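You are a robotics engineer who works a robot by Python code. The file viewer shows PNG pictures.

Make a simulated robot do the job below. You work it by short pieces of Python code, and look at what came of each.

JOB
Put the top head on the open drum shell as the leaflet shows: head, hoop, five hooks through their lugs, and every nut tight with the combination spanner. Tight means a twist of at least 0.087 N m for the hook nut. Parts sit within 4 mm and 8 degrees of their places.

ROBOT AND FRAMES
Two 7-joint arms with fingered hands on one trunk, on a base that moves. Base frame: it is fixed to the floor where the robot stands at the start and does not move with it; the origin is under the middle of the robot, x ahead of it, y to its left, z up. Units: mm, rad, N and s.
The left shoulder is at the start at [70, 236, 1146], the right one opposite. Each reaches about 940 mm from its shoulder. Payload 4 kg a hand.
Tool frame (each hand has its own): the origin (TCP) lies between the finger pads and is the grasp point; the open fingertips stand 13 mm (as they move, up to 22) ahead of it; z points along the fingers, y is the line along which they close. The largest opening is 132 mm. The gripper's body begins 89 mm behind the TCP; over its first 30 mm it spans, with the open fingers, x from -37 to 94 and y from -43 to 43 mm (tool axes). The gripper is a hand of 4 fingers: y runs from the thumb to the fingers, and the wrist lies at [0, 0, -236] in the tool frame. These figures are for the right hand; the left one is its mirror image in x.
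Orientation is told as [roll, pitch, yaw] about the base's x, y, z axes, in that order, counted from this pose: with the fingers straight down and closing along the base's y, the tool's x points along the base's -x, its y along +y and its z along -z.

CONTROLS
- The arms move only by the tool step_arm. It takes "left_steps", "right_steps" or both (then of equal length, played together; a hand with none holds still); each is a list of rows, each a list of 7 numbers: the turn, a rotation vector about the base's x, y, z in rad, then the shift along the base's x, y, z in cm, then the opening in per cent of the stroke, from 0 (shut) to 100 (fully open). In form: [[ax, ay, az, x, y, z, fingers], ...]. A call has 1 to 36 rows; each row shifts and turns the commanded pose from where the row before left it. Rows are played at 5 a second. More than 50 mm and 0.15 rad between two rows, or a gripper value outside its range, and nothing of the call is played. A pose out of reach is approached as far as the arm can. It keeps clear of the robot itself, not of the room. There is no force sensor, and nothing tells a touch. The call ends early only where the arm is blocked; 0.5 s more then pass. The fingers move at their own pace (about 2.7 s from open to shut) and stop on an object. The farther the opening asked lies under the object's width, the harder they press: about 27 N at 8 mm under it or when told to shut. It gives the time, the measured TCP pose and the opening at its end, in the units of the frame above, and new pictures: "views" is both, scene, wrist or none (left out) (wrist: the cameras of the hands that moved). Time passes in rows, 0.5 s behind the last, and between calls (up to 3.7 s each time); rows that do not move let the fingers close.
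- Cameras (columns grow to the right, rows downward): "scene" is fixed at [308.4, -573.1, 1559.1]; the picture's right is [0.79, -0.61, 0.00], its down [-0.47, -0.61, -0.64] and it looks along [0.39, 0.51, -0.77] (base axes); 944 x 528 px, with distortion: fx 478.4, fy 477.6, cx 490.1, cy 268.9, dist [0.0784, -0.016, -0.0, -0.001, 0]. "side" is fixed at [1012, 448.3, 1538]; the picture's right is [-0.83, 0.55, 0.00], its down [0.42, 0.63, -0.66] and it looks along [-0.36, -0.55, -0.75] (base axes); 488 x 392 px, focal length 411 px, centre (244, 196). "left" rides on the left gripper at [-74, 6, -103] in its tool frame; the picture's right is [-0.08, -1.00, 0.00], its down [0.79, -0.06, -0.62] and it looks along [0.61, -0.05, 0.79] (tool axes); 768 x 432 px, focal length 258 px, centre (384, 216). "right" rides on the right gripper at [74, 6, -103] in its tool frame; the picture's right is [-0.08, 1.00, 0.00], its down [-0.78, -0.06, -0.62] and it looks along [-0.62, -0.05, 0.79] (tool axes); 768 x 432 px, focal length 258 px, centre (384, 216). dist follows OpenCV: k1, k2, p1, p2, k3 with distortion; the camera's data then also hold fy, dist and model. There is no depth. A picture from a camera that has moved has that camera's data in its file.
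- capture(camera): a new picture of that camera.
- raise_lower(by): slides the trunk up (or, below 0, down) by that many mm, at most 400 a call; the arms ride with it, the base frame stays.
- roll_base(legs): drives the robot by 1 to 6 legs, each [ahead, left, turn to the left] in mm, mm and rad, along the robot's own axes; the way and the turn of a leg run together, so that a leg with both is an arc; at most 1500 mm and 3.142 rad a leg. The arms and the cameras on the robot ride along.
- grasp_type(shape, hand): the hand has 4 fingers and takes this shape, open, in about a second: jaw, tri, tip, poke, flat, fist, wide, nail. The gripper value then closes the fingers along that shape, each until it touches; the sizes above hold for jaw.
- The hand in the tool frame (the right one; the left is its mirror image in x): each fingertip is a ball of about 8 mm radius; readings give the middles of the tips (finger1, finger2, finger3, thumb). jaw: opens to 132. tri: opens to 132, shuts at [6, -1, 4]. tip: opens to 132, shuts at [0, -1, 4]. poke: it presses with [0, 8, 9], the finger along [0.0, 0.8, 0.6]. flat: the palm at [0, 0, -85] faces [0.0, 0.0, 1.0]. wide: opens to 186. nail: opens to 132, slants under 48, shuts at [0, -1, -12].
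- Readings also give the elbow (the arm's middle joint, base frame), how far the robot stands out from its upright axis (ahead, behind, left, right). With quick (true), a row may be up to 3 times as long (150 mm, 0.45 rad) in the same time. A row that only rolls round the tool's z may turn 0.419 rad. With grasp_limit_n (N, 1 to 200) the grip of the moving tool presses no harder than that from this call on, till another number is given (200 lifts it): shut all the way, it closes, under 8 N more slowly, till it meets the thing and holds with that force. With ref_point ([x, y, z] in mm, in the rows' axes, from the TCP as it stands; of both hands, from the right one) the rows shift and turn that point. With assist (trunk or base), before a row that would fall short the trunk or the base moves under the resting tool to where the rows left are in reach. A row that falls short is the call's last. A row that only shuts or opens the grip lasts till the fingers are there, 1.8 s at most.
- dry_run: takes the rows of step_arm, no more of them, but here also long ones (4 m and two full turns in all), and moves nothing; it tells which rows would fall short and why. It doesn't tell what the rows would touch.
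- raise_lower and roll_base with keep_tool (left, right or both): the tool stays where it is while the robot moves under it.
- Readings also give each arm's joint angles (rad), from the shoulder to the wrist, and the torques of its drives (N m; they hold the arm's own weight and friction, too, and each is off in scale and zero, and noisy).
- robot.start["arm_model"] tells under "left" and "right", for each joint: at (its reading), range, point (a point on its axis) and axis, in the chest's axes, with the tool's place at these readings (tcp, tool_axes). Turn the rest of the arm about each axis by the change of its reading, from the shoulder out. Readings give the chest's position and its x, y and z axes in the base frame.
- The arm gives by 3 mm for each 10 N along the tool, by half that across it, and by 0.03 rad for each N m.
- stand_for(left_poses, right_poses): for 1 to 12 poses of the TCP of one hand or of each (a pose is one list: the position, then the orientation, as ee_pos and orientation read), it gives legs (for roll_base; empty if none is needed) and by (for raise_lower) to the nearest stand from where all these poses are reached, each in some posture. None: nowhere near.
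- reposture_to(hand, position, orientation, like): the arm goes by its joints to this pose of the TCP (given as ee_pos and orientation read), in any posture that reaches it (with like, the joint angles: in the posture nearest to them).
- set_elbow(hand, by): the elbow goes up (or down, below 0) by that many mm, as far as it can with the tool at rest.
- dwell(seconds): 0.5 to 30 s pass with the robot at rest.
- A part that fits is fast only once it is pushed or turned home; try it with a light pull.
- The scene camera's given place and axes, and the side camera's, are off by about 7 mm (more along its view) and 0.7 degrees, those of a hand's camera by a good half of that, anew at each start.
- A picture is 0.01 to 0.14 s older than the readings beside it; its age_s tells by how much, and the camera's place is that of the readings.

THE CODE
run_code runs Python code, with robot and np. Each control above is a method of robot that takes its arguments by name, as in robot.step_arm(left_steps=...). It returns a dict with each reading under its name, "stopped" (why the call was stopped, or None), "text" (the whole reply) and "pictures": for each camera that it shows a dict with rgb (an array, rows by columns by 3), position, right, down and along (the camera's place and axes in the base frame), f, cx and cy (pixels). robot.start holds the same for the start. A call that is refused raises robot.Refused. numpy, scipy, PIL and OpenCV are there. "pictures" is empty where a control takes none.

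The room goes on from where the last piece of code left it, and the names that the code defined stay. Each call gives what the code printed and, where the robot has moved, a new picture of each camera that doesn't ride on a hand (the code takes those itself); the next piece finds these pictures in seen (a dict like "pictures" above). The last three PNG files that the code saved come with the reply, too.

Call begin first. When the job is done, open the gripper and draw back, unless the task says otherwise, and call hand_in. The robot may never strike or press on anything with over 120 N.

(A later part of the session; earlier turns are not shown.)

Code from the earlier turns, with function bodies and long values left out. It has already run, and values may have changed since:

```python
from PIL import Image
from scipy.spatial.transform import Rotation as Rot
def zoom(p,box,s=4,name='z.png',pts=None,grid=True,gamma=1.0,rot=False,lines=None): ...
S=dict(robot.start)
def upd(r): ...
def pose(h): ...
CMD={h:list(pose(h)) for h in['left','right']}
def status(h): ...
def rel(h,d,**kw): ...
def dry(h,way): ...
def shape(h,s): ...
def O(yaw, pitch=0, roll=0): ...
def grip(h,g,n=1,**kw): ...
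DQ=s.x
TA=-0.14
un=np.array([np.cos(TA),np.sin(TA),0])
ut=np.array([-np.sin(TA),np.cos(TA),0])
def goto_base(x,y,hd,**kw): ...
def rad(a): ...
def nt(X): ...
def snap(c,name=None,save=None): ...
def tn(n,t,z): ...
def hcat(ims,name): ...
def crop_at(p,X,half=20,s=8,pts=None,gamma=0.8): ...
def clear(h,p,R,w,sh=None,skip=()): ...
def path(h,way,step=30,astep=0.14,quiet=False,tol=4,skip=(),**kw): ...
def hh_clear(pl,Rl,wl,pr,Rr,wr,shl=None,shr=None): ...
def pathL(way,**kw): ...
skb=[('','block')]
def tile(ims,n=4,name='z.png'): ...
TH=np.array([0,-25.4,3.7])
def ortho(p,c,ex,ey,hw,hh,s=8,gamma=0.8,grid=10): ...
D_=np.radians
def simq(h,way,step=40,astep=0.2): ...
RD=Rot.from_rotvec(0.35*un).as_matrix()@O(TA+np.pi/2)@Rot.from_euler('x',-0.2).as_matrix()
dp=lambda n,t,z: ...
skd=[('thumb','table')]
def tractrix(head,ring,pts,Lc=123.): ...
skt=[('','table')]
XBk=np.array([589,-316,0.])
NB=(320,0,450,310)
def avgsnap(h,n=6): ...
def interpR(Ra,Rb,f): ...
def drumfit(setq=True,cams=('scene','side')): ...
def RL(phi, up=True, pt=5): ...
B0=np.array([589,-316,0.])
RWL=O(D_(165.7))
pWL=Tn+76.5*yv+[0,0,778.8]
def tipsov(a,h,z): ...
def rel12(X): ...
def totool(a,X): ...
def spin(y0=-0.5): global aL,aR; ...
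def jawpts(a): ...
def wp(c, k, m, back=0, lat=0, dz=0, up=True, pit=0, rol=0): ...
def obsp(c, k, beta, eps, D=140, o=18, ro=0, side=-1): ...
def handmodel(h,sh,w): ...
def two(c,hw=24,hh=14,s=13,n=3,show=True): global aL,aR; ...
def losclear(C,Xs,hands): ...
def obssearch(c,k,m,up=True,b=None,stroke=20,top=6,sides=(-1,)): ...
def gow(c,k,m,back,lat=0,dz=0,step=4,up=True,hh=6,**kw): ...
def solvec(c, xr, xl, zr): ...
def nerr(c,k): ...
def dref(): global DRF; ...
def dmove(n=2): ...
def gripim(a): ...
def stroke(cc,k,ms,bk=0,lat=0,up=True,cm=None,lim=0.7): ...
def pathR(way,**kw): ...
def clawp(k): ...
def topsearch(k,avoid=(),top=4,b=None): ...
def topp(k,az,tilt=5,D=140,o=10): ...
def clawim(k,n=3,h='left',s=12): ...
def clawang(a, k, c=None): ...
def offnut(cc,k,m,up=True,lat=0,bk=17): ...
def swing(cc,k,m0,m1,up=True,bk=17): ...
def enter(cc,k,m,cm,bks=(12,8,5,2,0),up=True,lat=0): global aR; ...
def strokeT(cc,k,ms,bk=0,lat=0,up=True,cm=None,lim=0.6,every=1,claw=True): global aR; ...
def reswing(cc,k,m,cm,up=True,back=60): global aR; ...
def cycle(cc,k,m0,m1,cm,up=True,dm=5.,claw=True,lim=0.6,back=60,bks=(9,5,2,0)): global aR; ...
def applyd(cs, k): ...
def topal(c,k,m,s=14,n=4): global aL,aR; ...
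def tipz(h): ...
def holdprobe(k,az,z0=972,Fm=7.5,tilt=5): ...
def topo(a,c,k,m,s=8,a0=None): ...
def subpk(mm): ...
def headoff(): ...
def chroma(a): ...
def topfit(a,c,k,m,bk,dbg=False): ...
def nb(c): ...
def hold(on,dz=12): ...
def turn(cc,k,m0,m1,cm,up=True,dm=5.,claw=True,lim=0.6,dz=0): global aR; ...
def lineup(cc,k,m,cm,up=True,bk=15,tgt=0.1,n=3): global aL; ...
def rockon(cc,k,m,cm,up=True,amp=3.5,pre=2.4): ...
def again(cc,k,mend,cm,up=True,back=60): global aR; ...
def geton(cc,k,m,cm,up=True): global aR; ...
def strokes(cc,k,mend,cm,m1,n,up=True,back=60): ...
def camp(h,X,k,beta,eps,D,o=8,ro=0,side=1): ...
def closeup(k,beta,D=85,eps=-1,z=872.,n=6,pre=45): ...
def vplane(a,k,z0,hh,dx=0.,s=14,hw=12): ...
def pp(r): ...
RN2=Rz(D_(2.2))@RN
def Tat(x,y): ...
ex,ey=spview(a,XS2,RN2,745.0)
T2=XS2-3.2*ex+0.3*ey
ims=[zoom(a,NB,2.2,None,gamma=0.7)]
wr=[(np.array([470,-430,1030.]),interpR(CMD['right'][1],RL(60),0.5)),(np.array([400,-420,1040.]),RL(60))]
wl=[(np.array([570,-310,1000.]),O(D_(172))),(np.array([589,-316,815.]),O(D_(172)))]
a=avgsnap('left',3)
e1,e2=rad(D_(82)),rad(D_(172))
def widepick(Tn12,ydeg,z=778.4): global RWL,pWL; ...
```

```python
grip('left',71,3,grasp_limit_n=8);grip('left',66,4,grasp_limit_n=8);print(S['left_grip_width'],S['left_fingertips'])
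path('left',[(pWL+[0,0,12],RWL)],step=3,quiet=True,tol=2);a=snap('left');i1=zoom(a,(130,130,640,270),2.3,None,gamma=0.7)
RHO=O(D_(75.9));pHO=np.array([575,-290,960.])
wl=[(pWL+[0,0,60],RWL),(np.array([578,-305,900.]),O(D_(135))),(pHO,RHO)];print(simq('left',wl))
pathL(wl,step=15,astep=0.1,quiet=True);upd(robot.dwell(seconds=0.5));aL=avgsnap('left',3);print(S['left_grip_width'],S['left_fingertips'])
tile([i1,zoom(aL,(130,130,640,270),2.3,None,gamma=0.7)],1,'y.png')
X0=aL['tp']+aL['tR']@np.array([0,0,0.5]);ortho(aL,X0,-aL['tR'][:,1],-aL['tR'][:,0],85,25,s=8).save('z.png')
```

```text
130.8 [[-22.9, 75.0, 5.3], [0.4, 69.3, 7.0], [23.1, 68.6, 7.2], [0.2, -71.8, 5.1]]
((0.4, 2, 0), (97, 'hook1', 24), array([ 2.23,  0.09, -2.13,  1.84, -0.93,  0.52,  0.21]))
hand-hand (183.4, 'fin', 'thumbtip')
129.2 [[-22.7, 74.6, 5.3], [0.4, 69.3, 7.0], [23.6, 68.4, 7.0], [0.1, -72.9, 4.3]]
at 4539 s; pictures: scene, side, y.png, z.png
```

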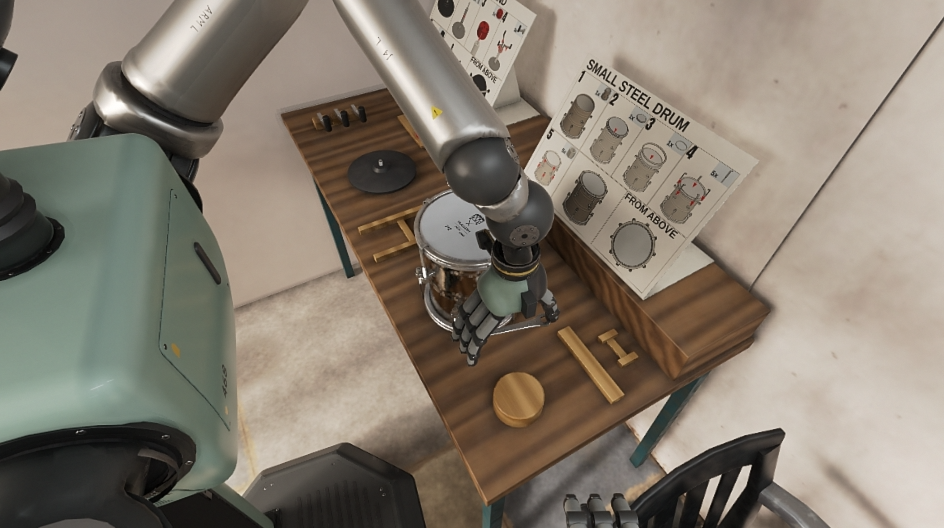

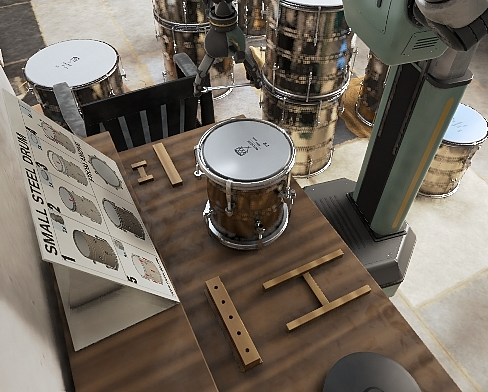

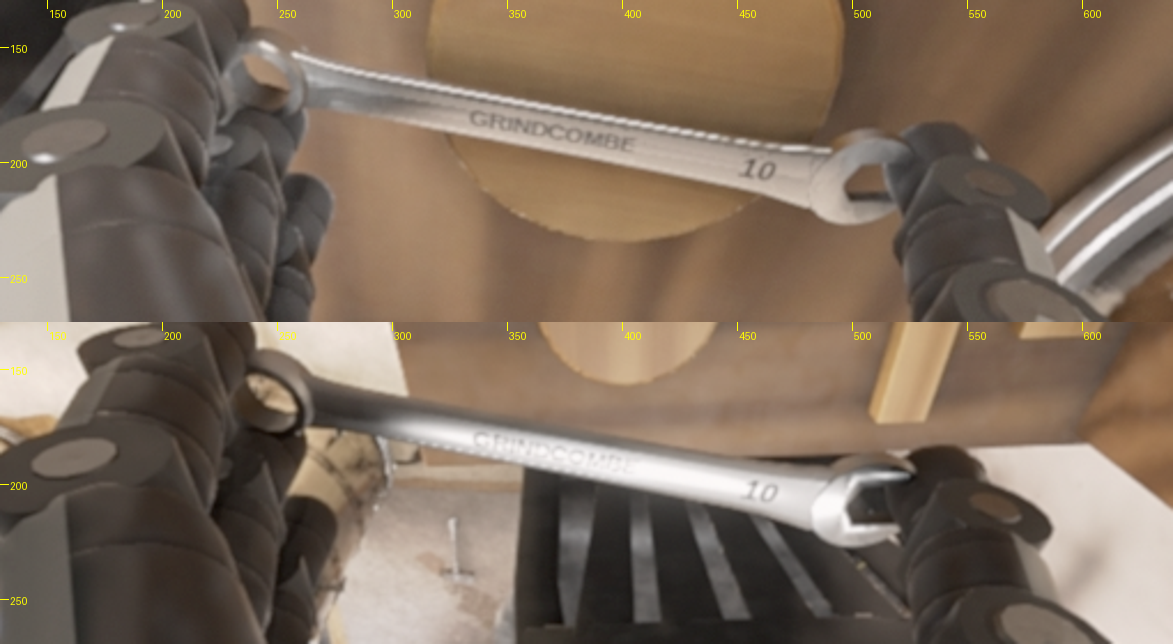

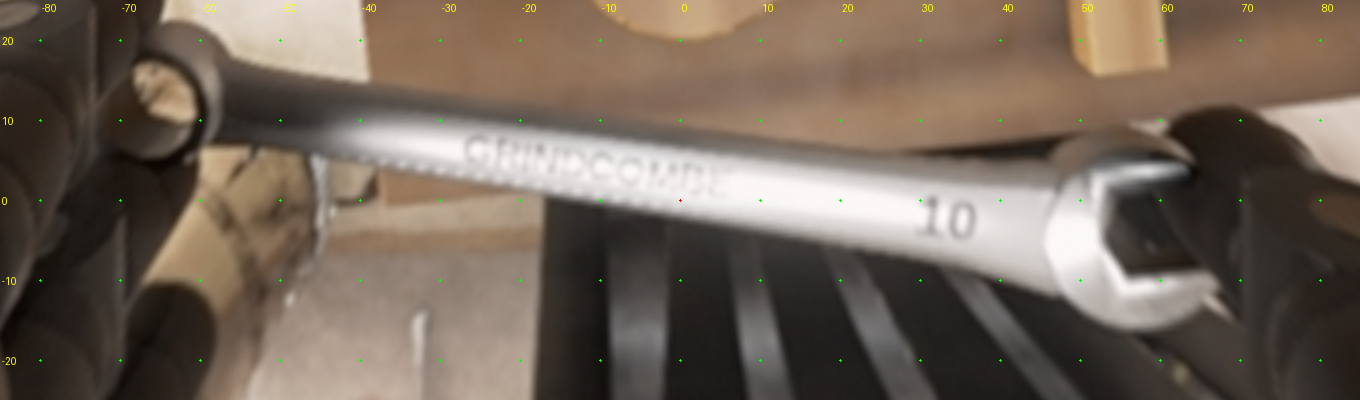

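```python
RR=RL(68.4);LN,LRg=np.array([3.0,-57.5,1.2]),np.array([-13.3,66,1.2]);Lg=LN+(LRg-LN)*73/124.6
Xg=aL['tp']+aL['tR']@Lg
for bk in(40,10,0):print(bk,hh_clear(aL['tp'],aL['tR'],129,Xg-RR@np.array([0,0,4.5+bk]),RR,26))
wr=[(Xg-RR@np.array([0,0,160])+[0,0,50],RR),(Xg-RR@np.array([0,0,34.5]),RR)];print(simq('right',wr))
pathR(wr,step=20,quiet=True);upd(robot.dwell(seconds=0.5));aL=avgsnap('left',3);aR=avgsnap('right',3)
Nn=aL['tp']+aL['tR']@LN;Rg=aL['tp']+aL['tR']@LRg;Md=aL['tp']+aL['tR']@Lg;Q1=(Md+Rg)/2
print(totool(aR,Nn),totool(aR,Rg),totool(aR,Md))
tile([crop_at(aR,x,25,7,pts=[x]) for x in(Q1,Md,Nn)]+[crop_at(aL,x,25,7,pts=[x]) for x in(Q1,Md,Nn)],3)
```

```text
40 (16.0, 'fin', 'findist')
10 (4.8, 'fin', 'fin')
0 (1.9, 'fin', 'fin')
((0.52, 4, 1), (72, 'chair', 18), array([ 1.03,  1.07, -1.72,  1.96,  0.24,  0.66,  1.05]))
hand-hand (12.5, 'fin', 'findist')
[-72.405  -0.022  34.086] [52.159  0.986 33.235] [ 0.574  0.569 33.588]
at 4543 s; pictures: scene, side, z.png
```

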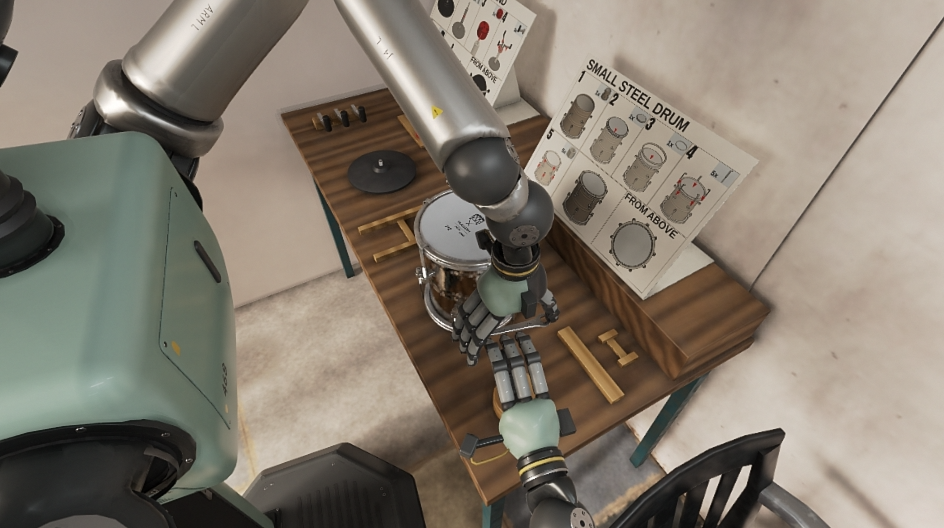

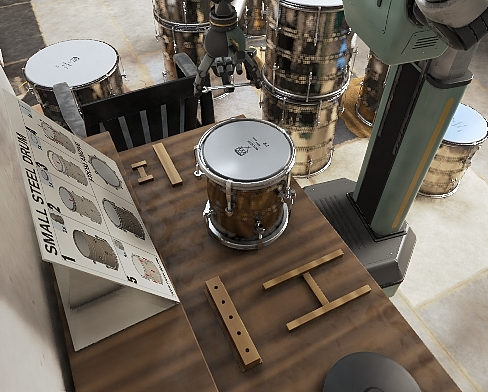

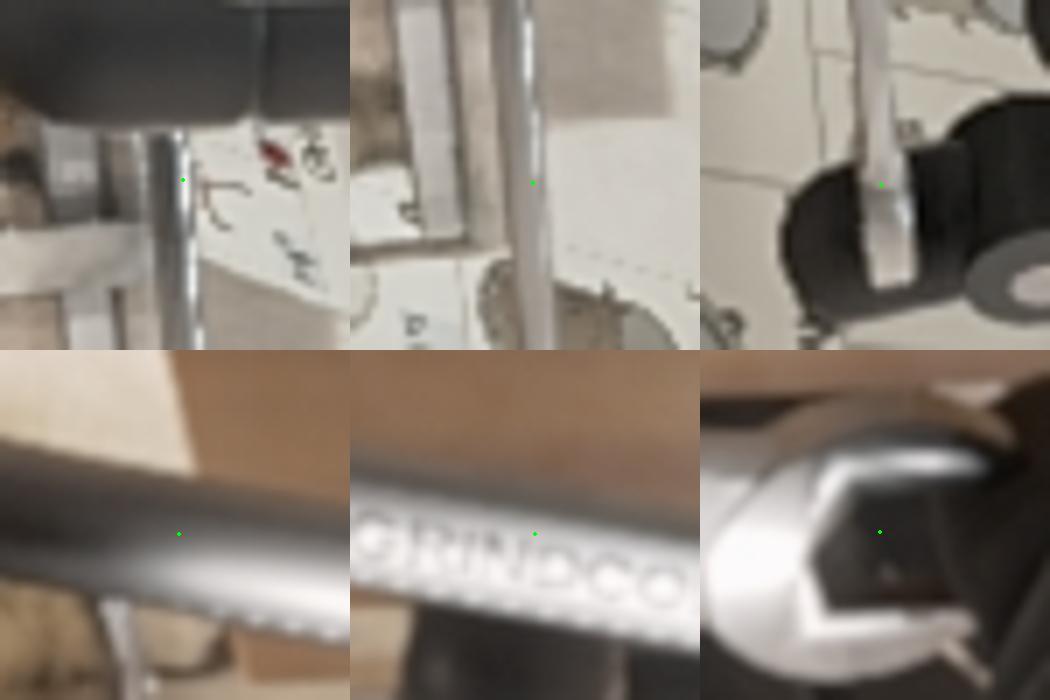

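```python
grip('right',12,2,grasp_limit_n=12)
pRg=CMD['right'][0]+RR@np.array([-2.5,0.6,26.5])
pathR([(pRg,RR)],step=6,quiet=True,hh=2);upd(robot.dwell(seconds=0.5))
grip('right',7,3,grasp_limit_n=12);aL=avgsnap('left',3);aR=avgsnap('right',3)
print(status('right'),S['right_fingertips'])
tp=[aR['tp']+aR['tR']@np.array(x) for x in S['right_fingertips']];print([np.round(totool(aL,x),1) for x in tp],totool(aR,aL['tp']+aL['tR']@(Lg+[1.2,0,0])))
hcat([zoom(aL,(230,130,560,290),2.8,None,gamma=0.7),zoom(aR,(320,60,460,300),2.2,None,gamma=0.7)],'z.png')
```

```text
hand-hand (7.6, 'fin', 'fin')
right p=[ 564.  -288.2  958. ] o=[ 1.658 -0.002 -0.379] w=10.6 err=[ 2.  -0.4 -0.8] aerr=[-0.001 -0.002 -0.002] q=[ 1.05  1.01 -1.73  1.96  0.25  0.6   1.05] [[23.3, 10.9, 3.9], [0.2, 11.6, 4.9], [-23.1, 11.0, 4.7], [0.6, -11.9, 1.9]]
[array([-5.1, 34.7, -8.2]), array([-2.9, 11.7, -9.1]), array([  0.5, -11.3,  -8.7]), array([-1.9, 12.1, 14.5])] [3.723 1.156 6.04 ]
at 4547 s; pictures: scene, side, z.png
```

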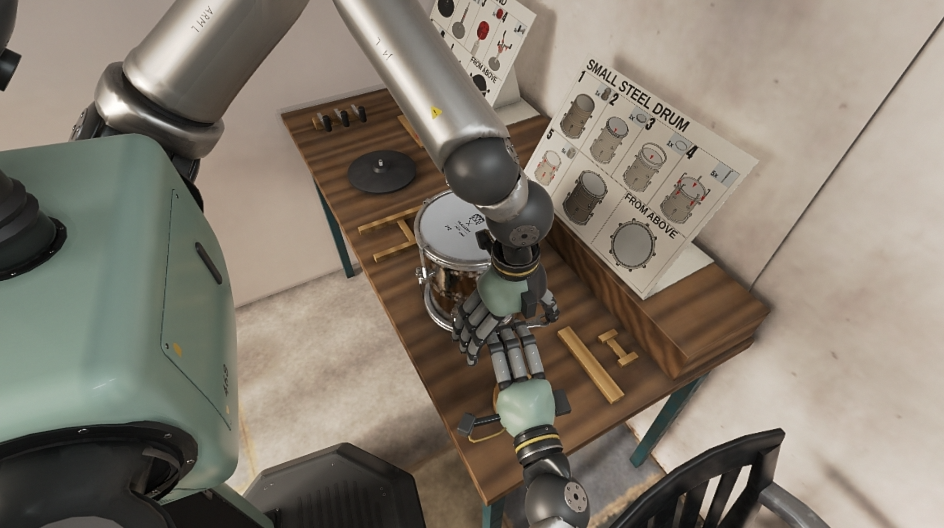

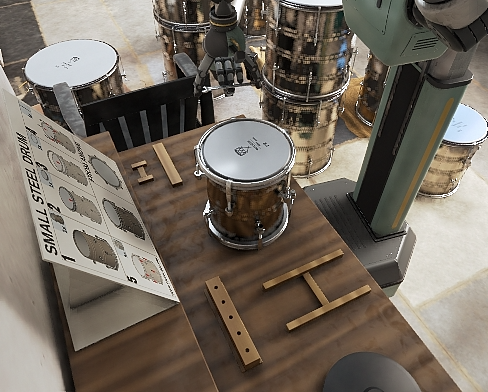

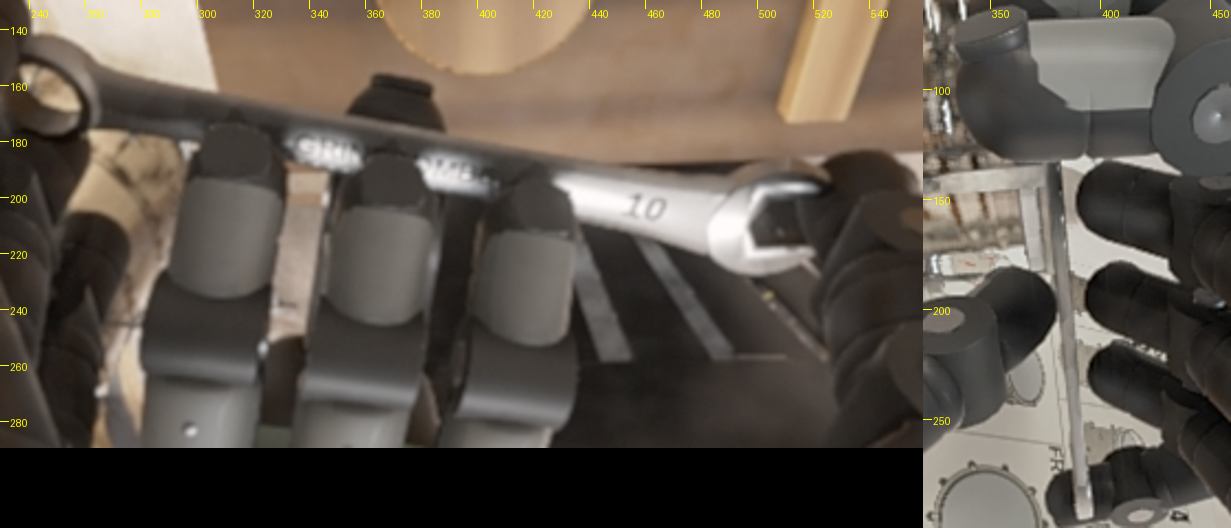

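```python
pathR([(pRg+RR@np.array([0,-1.2,-1.2]),RR)],step=6,quiet=True,hh=2)
grip('right',0,5,grasp_limit_n=12);upd(robot.dwell(seconds=0.5));aL=avgsnap('left',3);print(S['right_fingertips'])
zoom(aL,(230,130,560,260),2.8,'y.png',gamma=0.7)
grip('left',74,4,grasp_limit_n=8);grip('left',84,4,grasp_limit_n=8)
pathL([(pHO+[0,0,40],RHO),(pHO+[0,0,90],RHO)],step=12,quiet=True,hh=2)
aR=snap('right');Hd=aR['tp']+aR['tR']@np.array([-12,0,4.5]);Rv=O(D_(68.4))@Rot.from_euler('y',D_(-10)).as_matrix()
if (Rv[:,2])@RR[:,2]<0:Rv=O(D_(68.4))@Rot.from_euler('y',D_(10)).as_matrix()
pv=Hd+[0,0,195]-Rv@np.array([-74,6,-103.]);print(hh_clear(pv,Rv,156,*pose('right'),4))
pathL([(pv,Rv)],step=20,quiet=True,hh=8);upd(robot.dwell(seconds=0.5));tile(spin(),1)
```

```text
hand-hand (9.7, 'fin', 'fin')
[[23.5, 8.3, 4.8], [0.2, 8.5, 5.0], [-23.3, 7.3, 5.6], [0.2, -8.5, 3.1]]
hand-hand (8.8, 'fintip', 'fin')
(41.4, 'fintip', 'fin')
hand-hand (28.0, 'fintip', 'fin')
[[23.5, 8.3, 4.8], [0.2, 6.7, 5.2], [-22.8, 6.4, 5.4], [0.2, -8.5, 3.1]] [ -9. 193.  16.]
at 4557 s; pictures: scene, side, y.png, z.png
```

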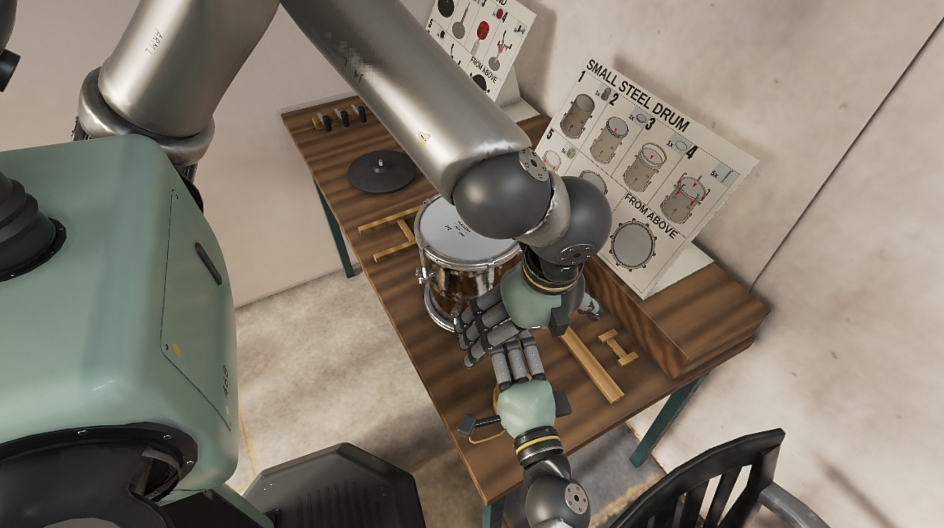

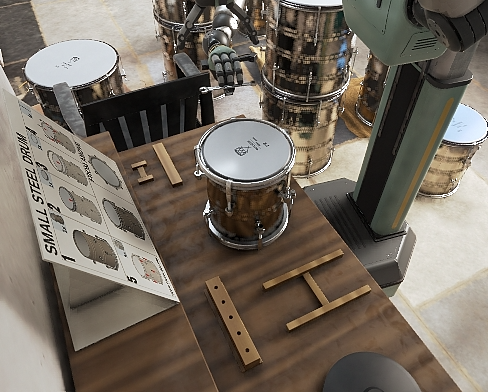

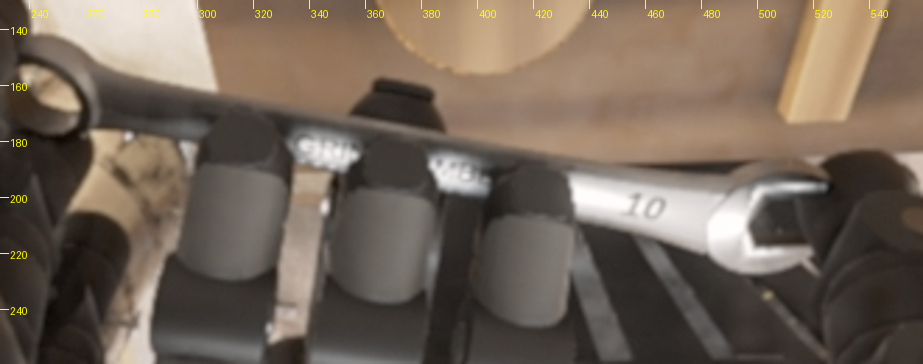

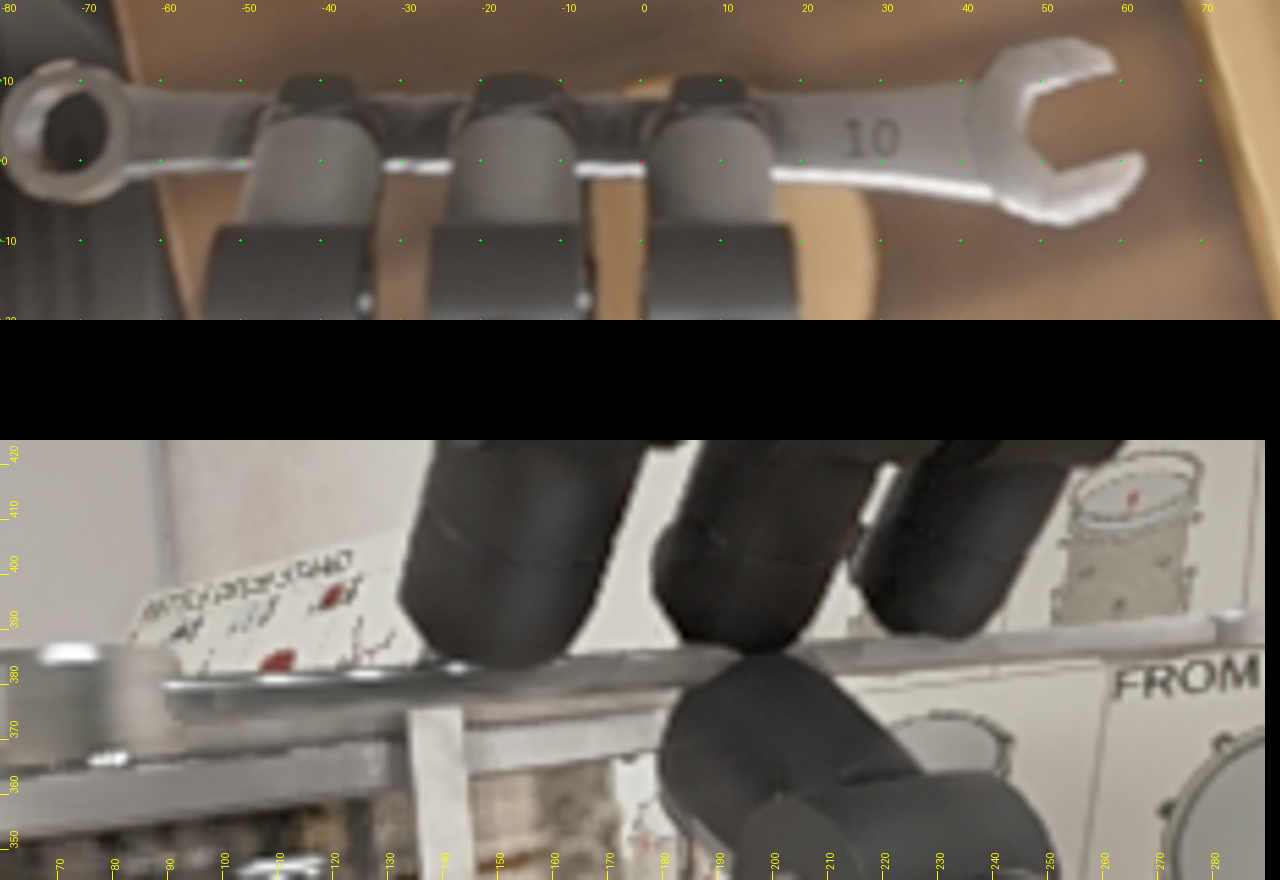

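```python
pathL([(pHO+[0,0,90],RHO),(pHO+[0,0,25],RHO),(pHO,RHO)],step=10,quiet=True,hh=2);upd(robot.dwell(seconds=0.5))
grip('left',75,3,grasp_limit_n=8);aL=avgsnap('left',2);ims=[zoom(aL,(200,130,590,250),2.8,None,gamma=0.7)];print(np.round(aL['tp']-pHO,1))
grip('left',71,3,grasp_limit_n=8);grip('left',66,4,grasp_limit_n=8);aL=avgsnap('left',2);aR=avgsnap('right',2);print(S['left_grip_width'],S['left_fingertips'],S['right_fingertips'])
ims.append(zoom(aL,(200,130,590,250),2.8,None,gamma=0.7));ims.append(zoom(aR,(345,30,425,300),4,None,gamma=0.7).rotate(90,expand=True));tile(ims,1)
```

```text
hand-hand (8.6, 'fintip', 'fin')
[0.8 0.1 1.1]
129.3 [[-22.5, 72.6, 4.6], [0.4, 72.3, 5.3], [22.9, 66.0, 6.6], [-0.4, -73.1, 5.2]] [[23.1, 8.2, 5.2], [0.2, 6.7, 5.2], [-22.8, 6.4, 5.4], [0.2, -8.5, 3.1]]
at 4565 s; pictures: scene, side, z.png
```

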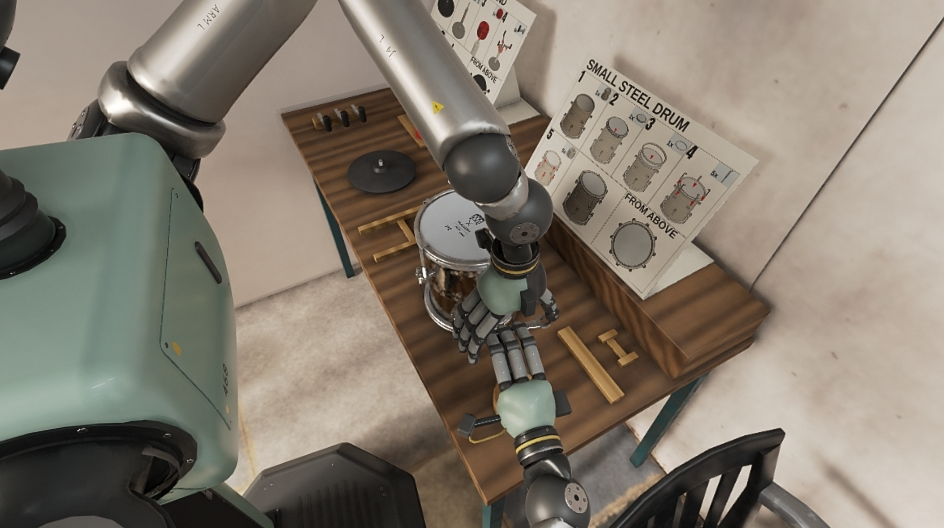

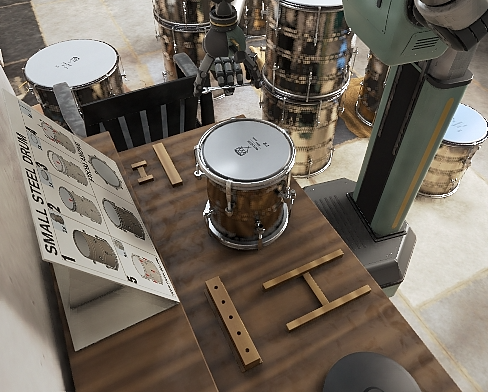

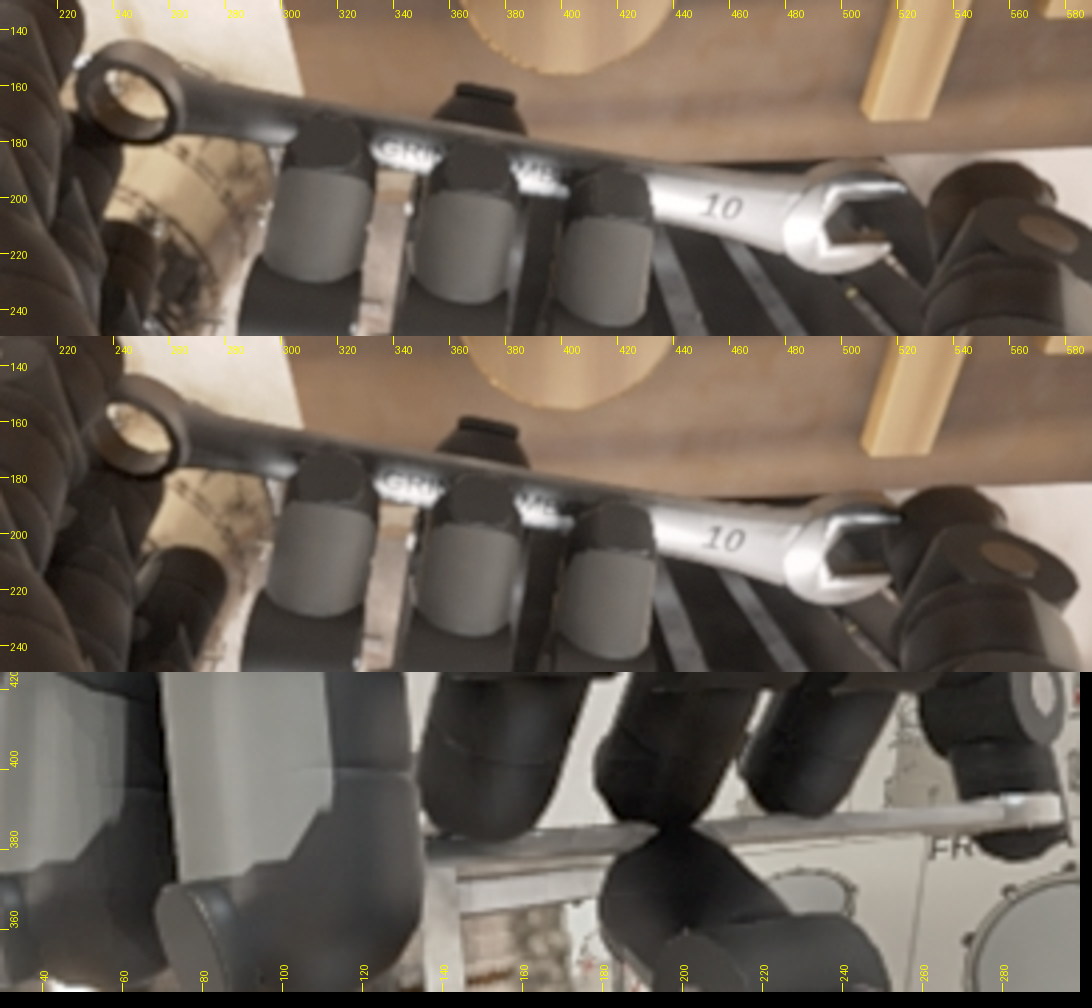

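```python
grip('right',8,3,grasp_limit_n=12);aL=avgsnap('left',2);ims=[zoom(aL,(200,130,590,250),2.8,None,gamma=0.7)]
pathR([(CMD['right'][0]+RR@np.array([0,0.4,2.7]),RR)],step=6,quiet=True,hh=2);upd(robot.dwell(seconds=0.5))
aR=avgsnap('right',2);ims.append(zoom(aR,(345,30,425,300),4,None,gamma=0.7).rotate(90,expand=True))
grip('right',0,5,grasp_limit_n=12);upd(robot.dwell(seconds=0.5));aL=avgsnap('left',3);aR=avgsnap('right',2);print(S['right_fingertips'])
ims.append(zoom(aL,(200,130,590,250),2.8,None,gamma=0.7));ims.append(zoom(aR,(345,30,425,300),4,None,gamma=0.7).rotate(90,expand=True));tile(ims,1)
```

```text
hand-hand (8.8, 'fin', 'fin')
[[23.4, -0.2, 2.6], [0.1, 8.3, 5.5], [-22.7, -1.2, 2.7], [-0.5, -4.0, 1.8]]
at 4570 s; pictures: scene, side, z.png
```

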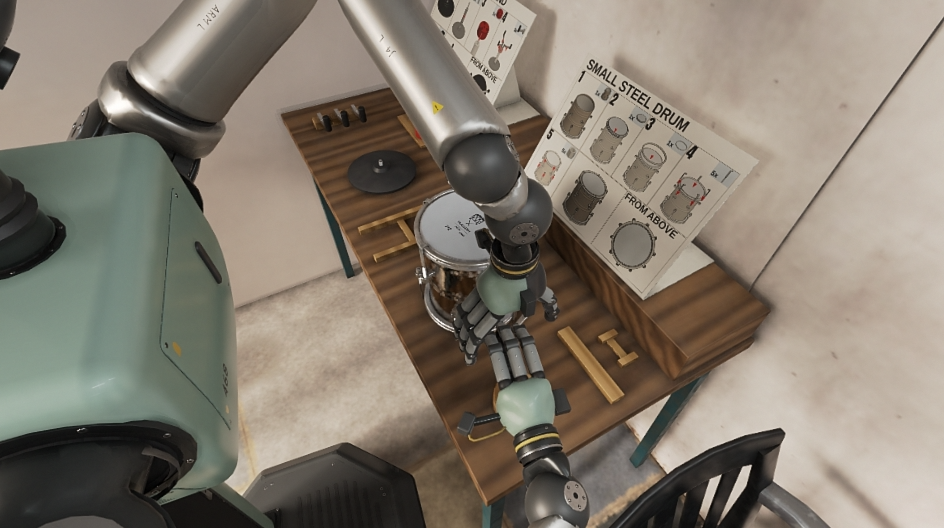

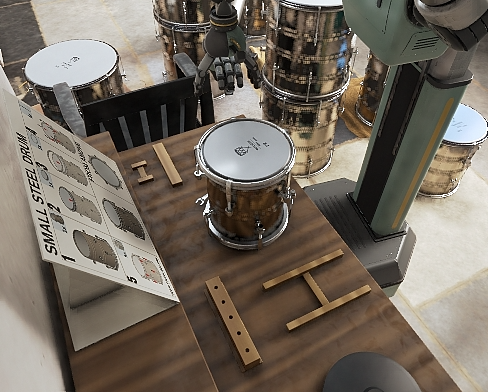

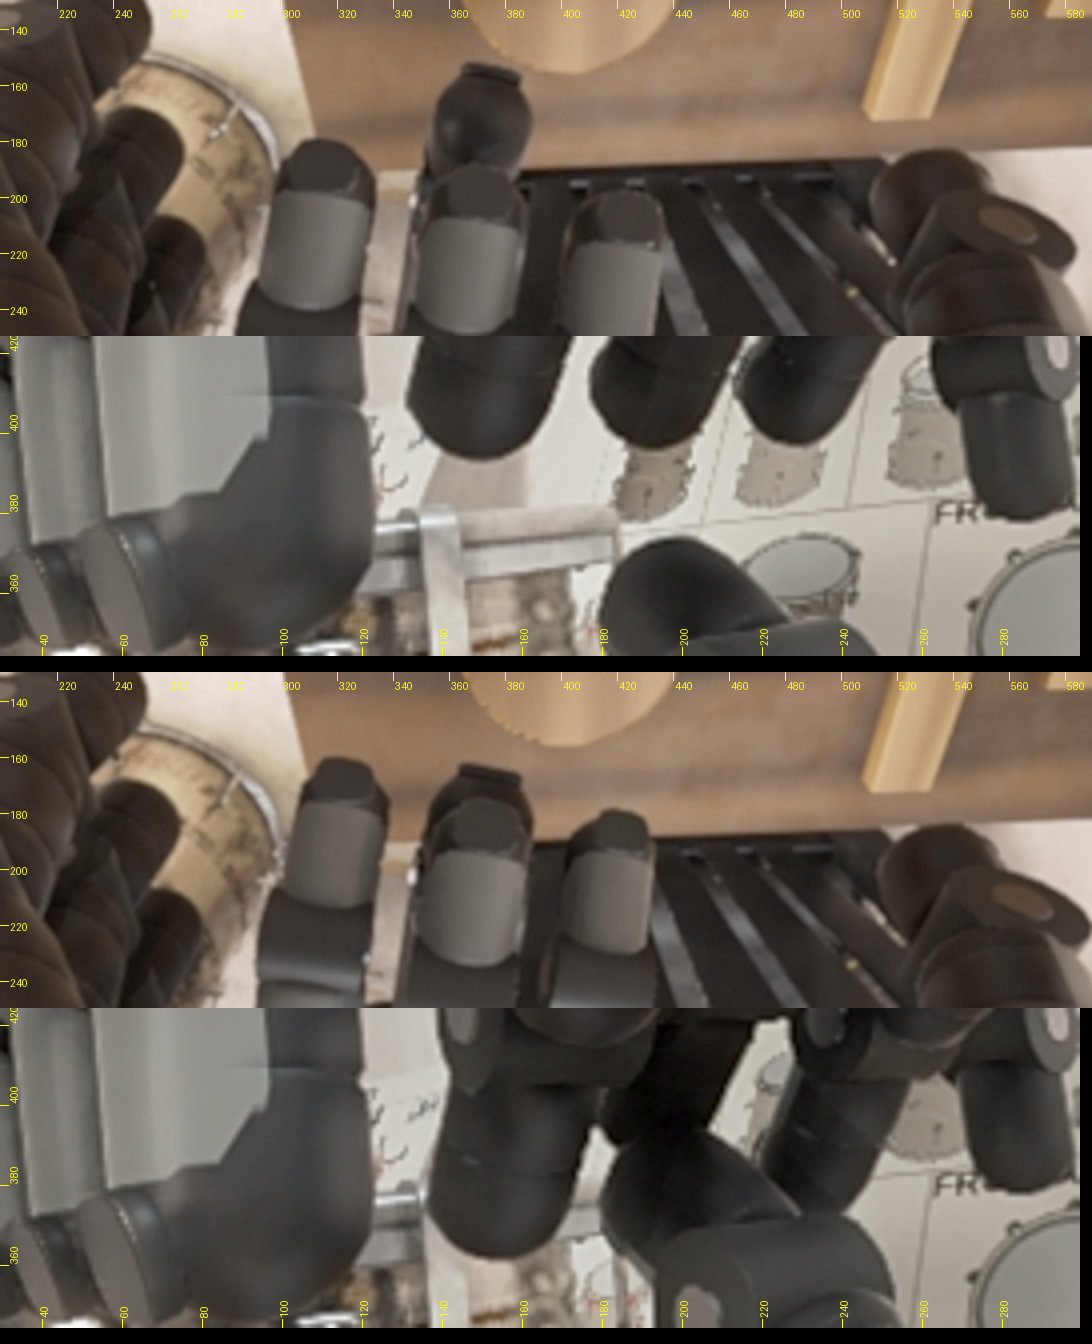

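```python
sc=avgsnap('scene',3);sd=avgsnap('side',3);aL=avgsnap('left',3)
Image.fromarray(aL['rgb']).save('l.png');hcat([zoom(sd,(150,140,270,260),6,None),zoom(sc,(420,250,600,430),4,None)],'z.png');print(drumfit(False))
```

```text
drum shift [ 8.1 -6.9] deg 11.91 cost 4.611 [array([ 9.7, -6.8, 20.2]), array([ 6.4, -7.4, 19.7])]
[ 8.061 -6.896 20.781]
at 4570 s; pictures: l.png, z.png
```

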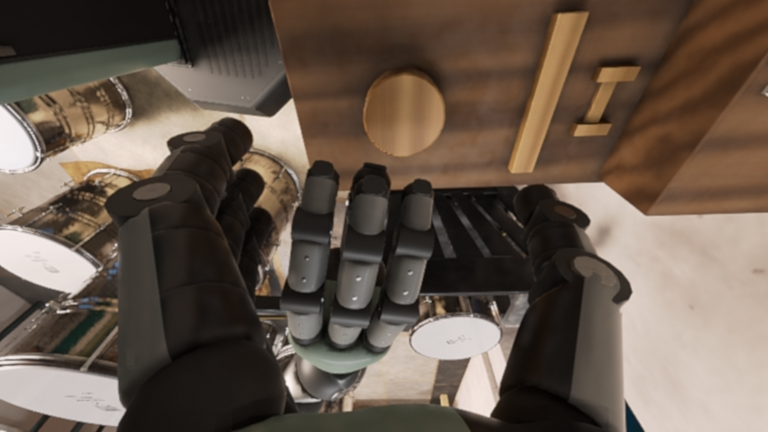

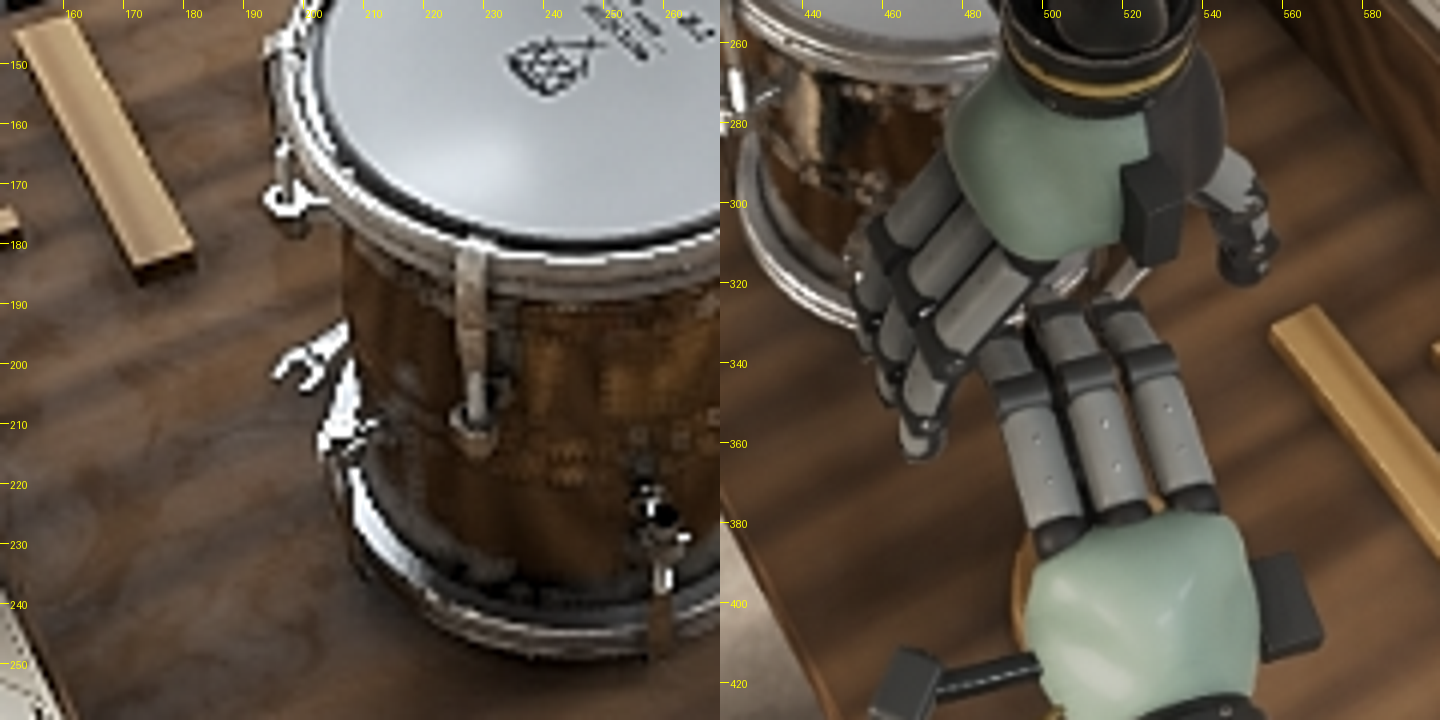

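```python
pathR([(CMD['right'][0]-RR@np.array([0,0,90]),RR),(np.array([470,-540,1040.]),RL(55))],step=25,quiet=True,hh=1)
shape('left','jaw');grip('left',0,2,grasp_limit_n=8)
wl=[(np.array([640,-270,1000.]),O(D_(130))),(np.array([700,-270,960.]),O(D_(172)))];print(simq('left',wl));pathL(wl,step=25,quiet=True);upd(robot.dwell(seconds=0.5));a=avgsnap('left',3)
Image.fromarray(a['rgb']).save('l.png');sc=avgsnap('scene',2);ortho(a,tn(690,-120,743),un,ut,110,90,s=5).save('z.png');print(nt(np.r_[DQ[:2],0]))
```

```text
((0.34, 5, 8), (106, 'hoop', 24), array([ 2.08,  0.14, -2.16,  1.44, -1.12,  0.57,  1.44]))
hand-hand (197.5, 'box', 'fintip')
[667.57  24.44   0.  ]
at 4583 s; pictures: scene, side, l.png, z.png
```

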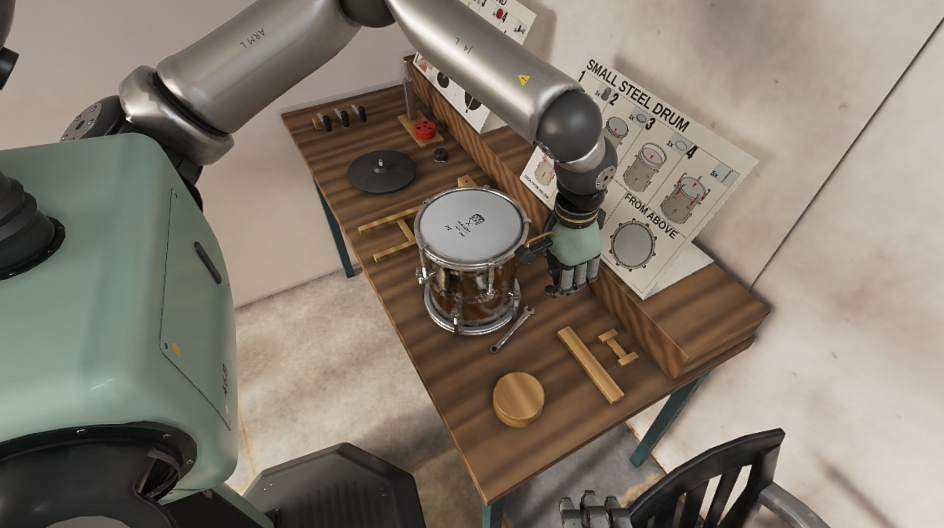

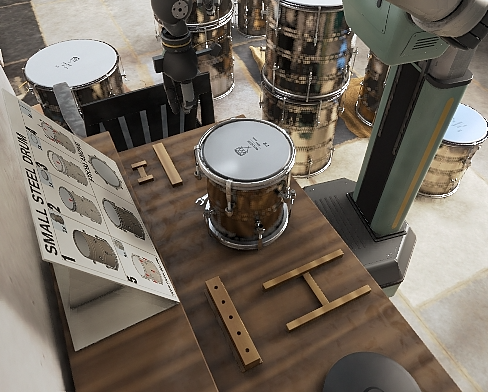

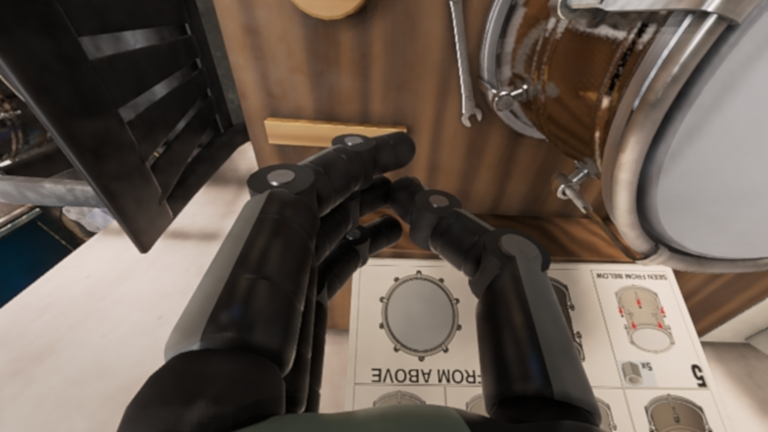

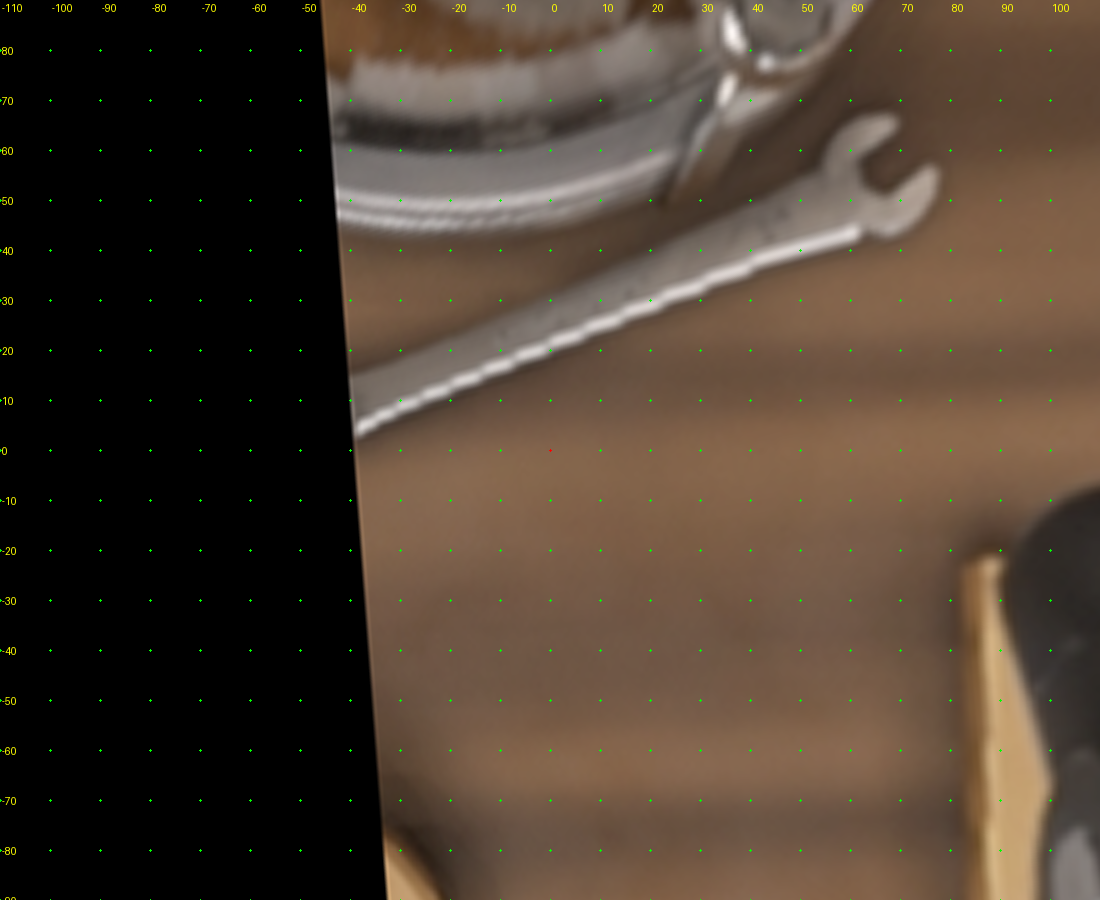

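```python
H0=np.array([756,-64.]);R0n=H0-125*np.array([np.cos(D_(23.7)),np.sin(D_(23.7))]);print(R0n)
res=[]
for n_ in range(520,780,15):
    for t_ in range(-330,-100,15):
        tg=np.array([n_,t_],float)
        if (tg-R0n)@(R0n-H0)<0:continue
        if min(np.hypot(*(R0n+(tg-R0n)*s_-[627,-231])) for s_ in np.linspace(0,1,12))<68:continue
        hd_,r_=tractrix(H0,R0n,[tg]);u=(hd_-r_)/123;Cm=hd_-57*u;an=np.arctan2(u[1],u[0])
        for fl in(0,np.pi):
            c=clear('right',tn(*Cm,739),O(TA+an+fl),22,sh='nail',skip=skt);c2=clear('right',tn(*Cm,795),O(TA+an+fl),5,sh='nail',skip=skt)
            res.append((min(c[0],c2[0]),n_,t_,fl,np.round(hd_),round(np.degrees(an)),c,c2))
res.sort(key=lambda r:-r[0])
for r in res[:8]:print(r,clear('right',*dp(r[1],r[2],753),32,sh='tip',skip=skd))
print(clear('right',*dp(*R0n,753),32,sh='tip',skip=skd))
```

```text
[ 641.542 -114.243]
(1.0, 520, -165, 0, array([ 633., -117.]), 23, (1.0, 'thumb', 'block'), (4.5, 'sparedist', 'low0')) (20.5, 'fintip', 'table')
(-5.5, 610, -165, 3.141592653589793, array([709., -92.]), 36, (-4.7, 'body', 'lug1'), (-5.5, 'palm', 'lug1')) (1.6, 'thumb', 'block')
(-5.9, 535, -165, 0, array([ 647., -113.]), 25, (-4.6, 'spare', 'low0'), (-5.9, 'spare', 'low0')) (13.9, 'fintip', 'table')
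(-6.8, 520, -150, 0, array([ 636., -110.]), 19, (-4.4, 'spare', 'low0'), (-6.8, 'sparedist', 'low0')) (20.5, 'fintip', 'table')
(-7.5, 520, -180, 0, array([ 630., -124.]), 27, (-7.5, 'thumb', 'block'), (15.5, 'spare', 'low0')) (20.5, 'fintip', 'table')
(-8.5, 625, -150, 3.141592653589793, array([726., -80.]), 34, (-8.5, 'body', 'lug1'), (-8.1, 'thumb', 'lug1')) (13.6, 'fintip', 'table')
(-8.8, 595, -165, 3.141592653589793, array([697., -97.]), 34, (-4.0, 'cam', 'low1'), (-8.8, 'palm', 'lug1')) (1.2, 'thumb', 'block')
(-9.7, 640, -150, 3.141592653589793, array([737., -75.]), 38, (-9.7, 'sparetip', 'nutrest'), (-8.3, 'body', 'flange')) (13.6, 'fintip', 'table')
(7.3, 'box', 'hook1')
at 4583 s; pictures: none, as the robot has not moved
```

```python
pathL([(np.array([660,-200,1090.]),O(D_(172))),(np.array([560,20,1100.]),O(D_(172)))],step=30,quiet=True)
wr=[(np.array([540,-420,1000.]),interpR(CMD['right'][1],RD,0.6)),(tn(640,-230,900),RD)];print(simq('right',wr),dry('right',wr)[:30]);pathR(wr,step=30,quiet=True)
shape('right','tip');grip('right',24,4,grasp_limit_n=200)
wr=[dp(641.5,-135,830),dp(641.5,-118,790),dp(641.5,-114.5,768)];print(simq('right',wr));pathR(wr,step=15,skip=skd,quiet=True);upd(robot.dwell(seconds=0.5));a=avgsnap('right',2);print(nt(a['tp']+a['tR']@TH))
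ortho(a,tn(641.5,-114.3,747.5),un,ut,40,30,s=10).save('z.png')
```

```text
hand-hand (284.8, 'cam', 'fintip')
((0.45, 5, 6), (135, 'stack', 10), array([ 1.85,  0.37, -1.99,  1.6 , -1.01,  0.59, -0.45])) every row is in reach
right fi
((0.47, 5, 0), (20, 'lug1', 24), array([ 1.59,  0.12, -2.01,  1.46, -0.87,  0.37, -0.35]))
[ 643.134 -114.442  768.642]
at 4600 s; pictures: scene, side, z.png
```

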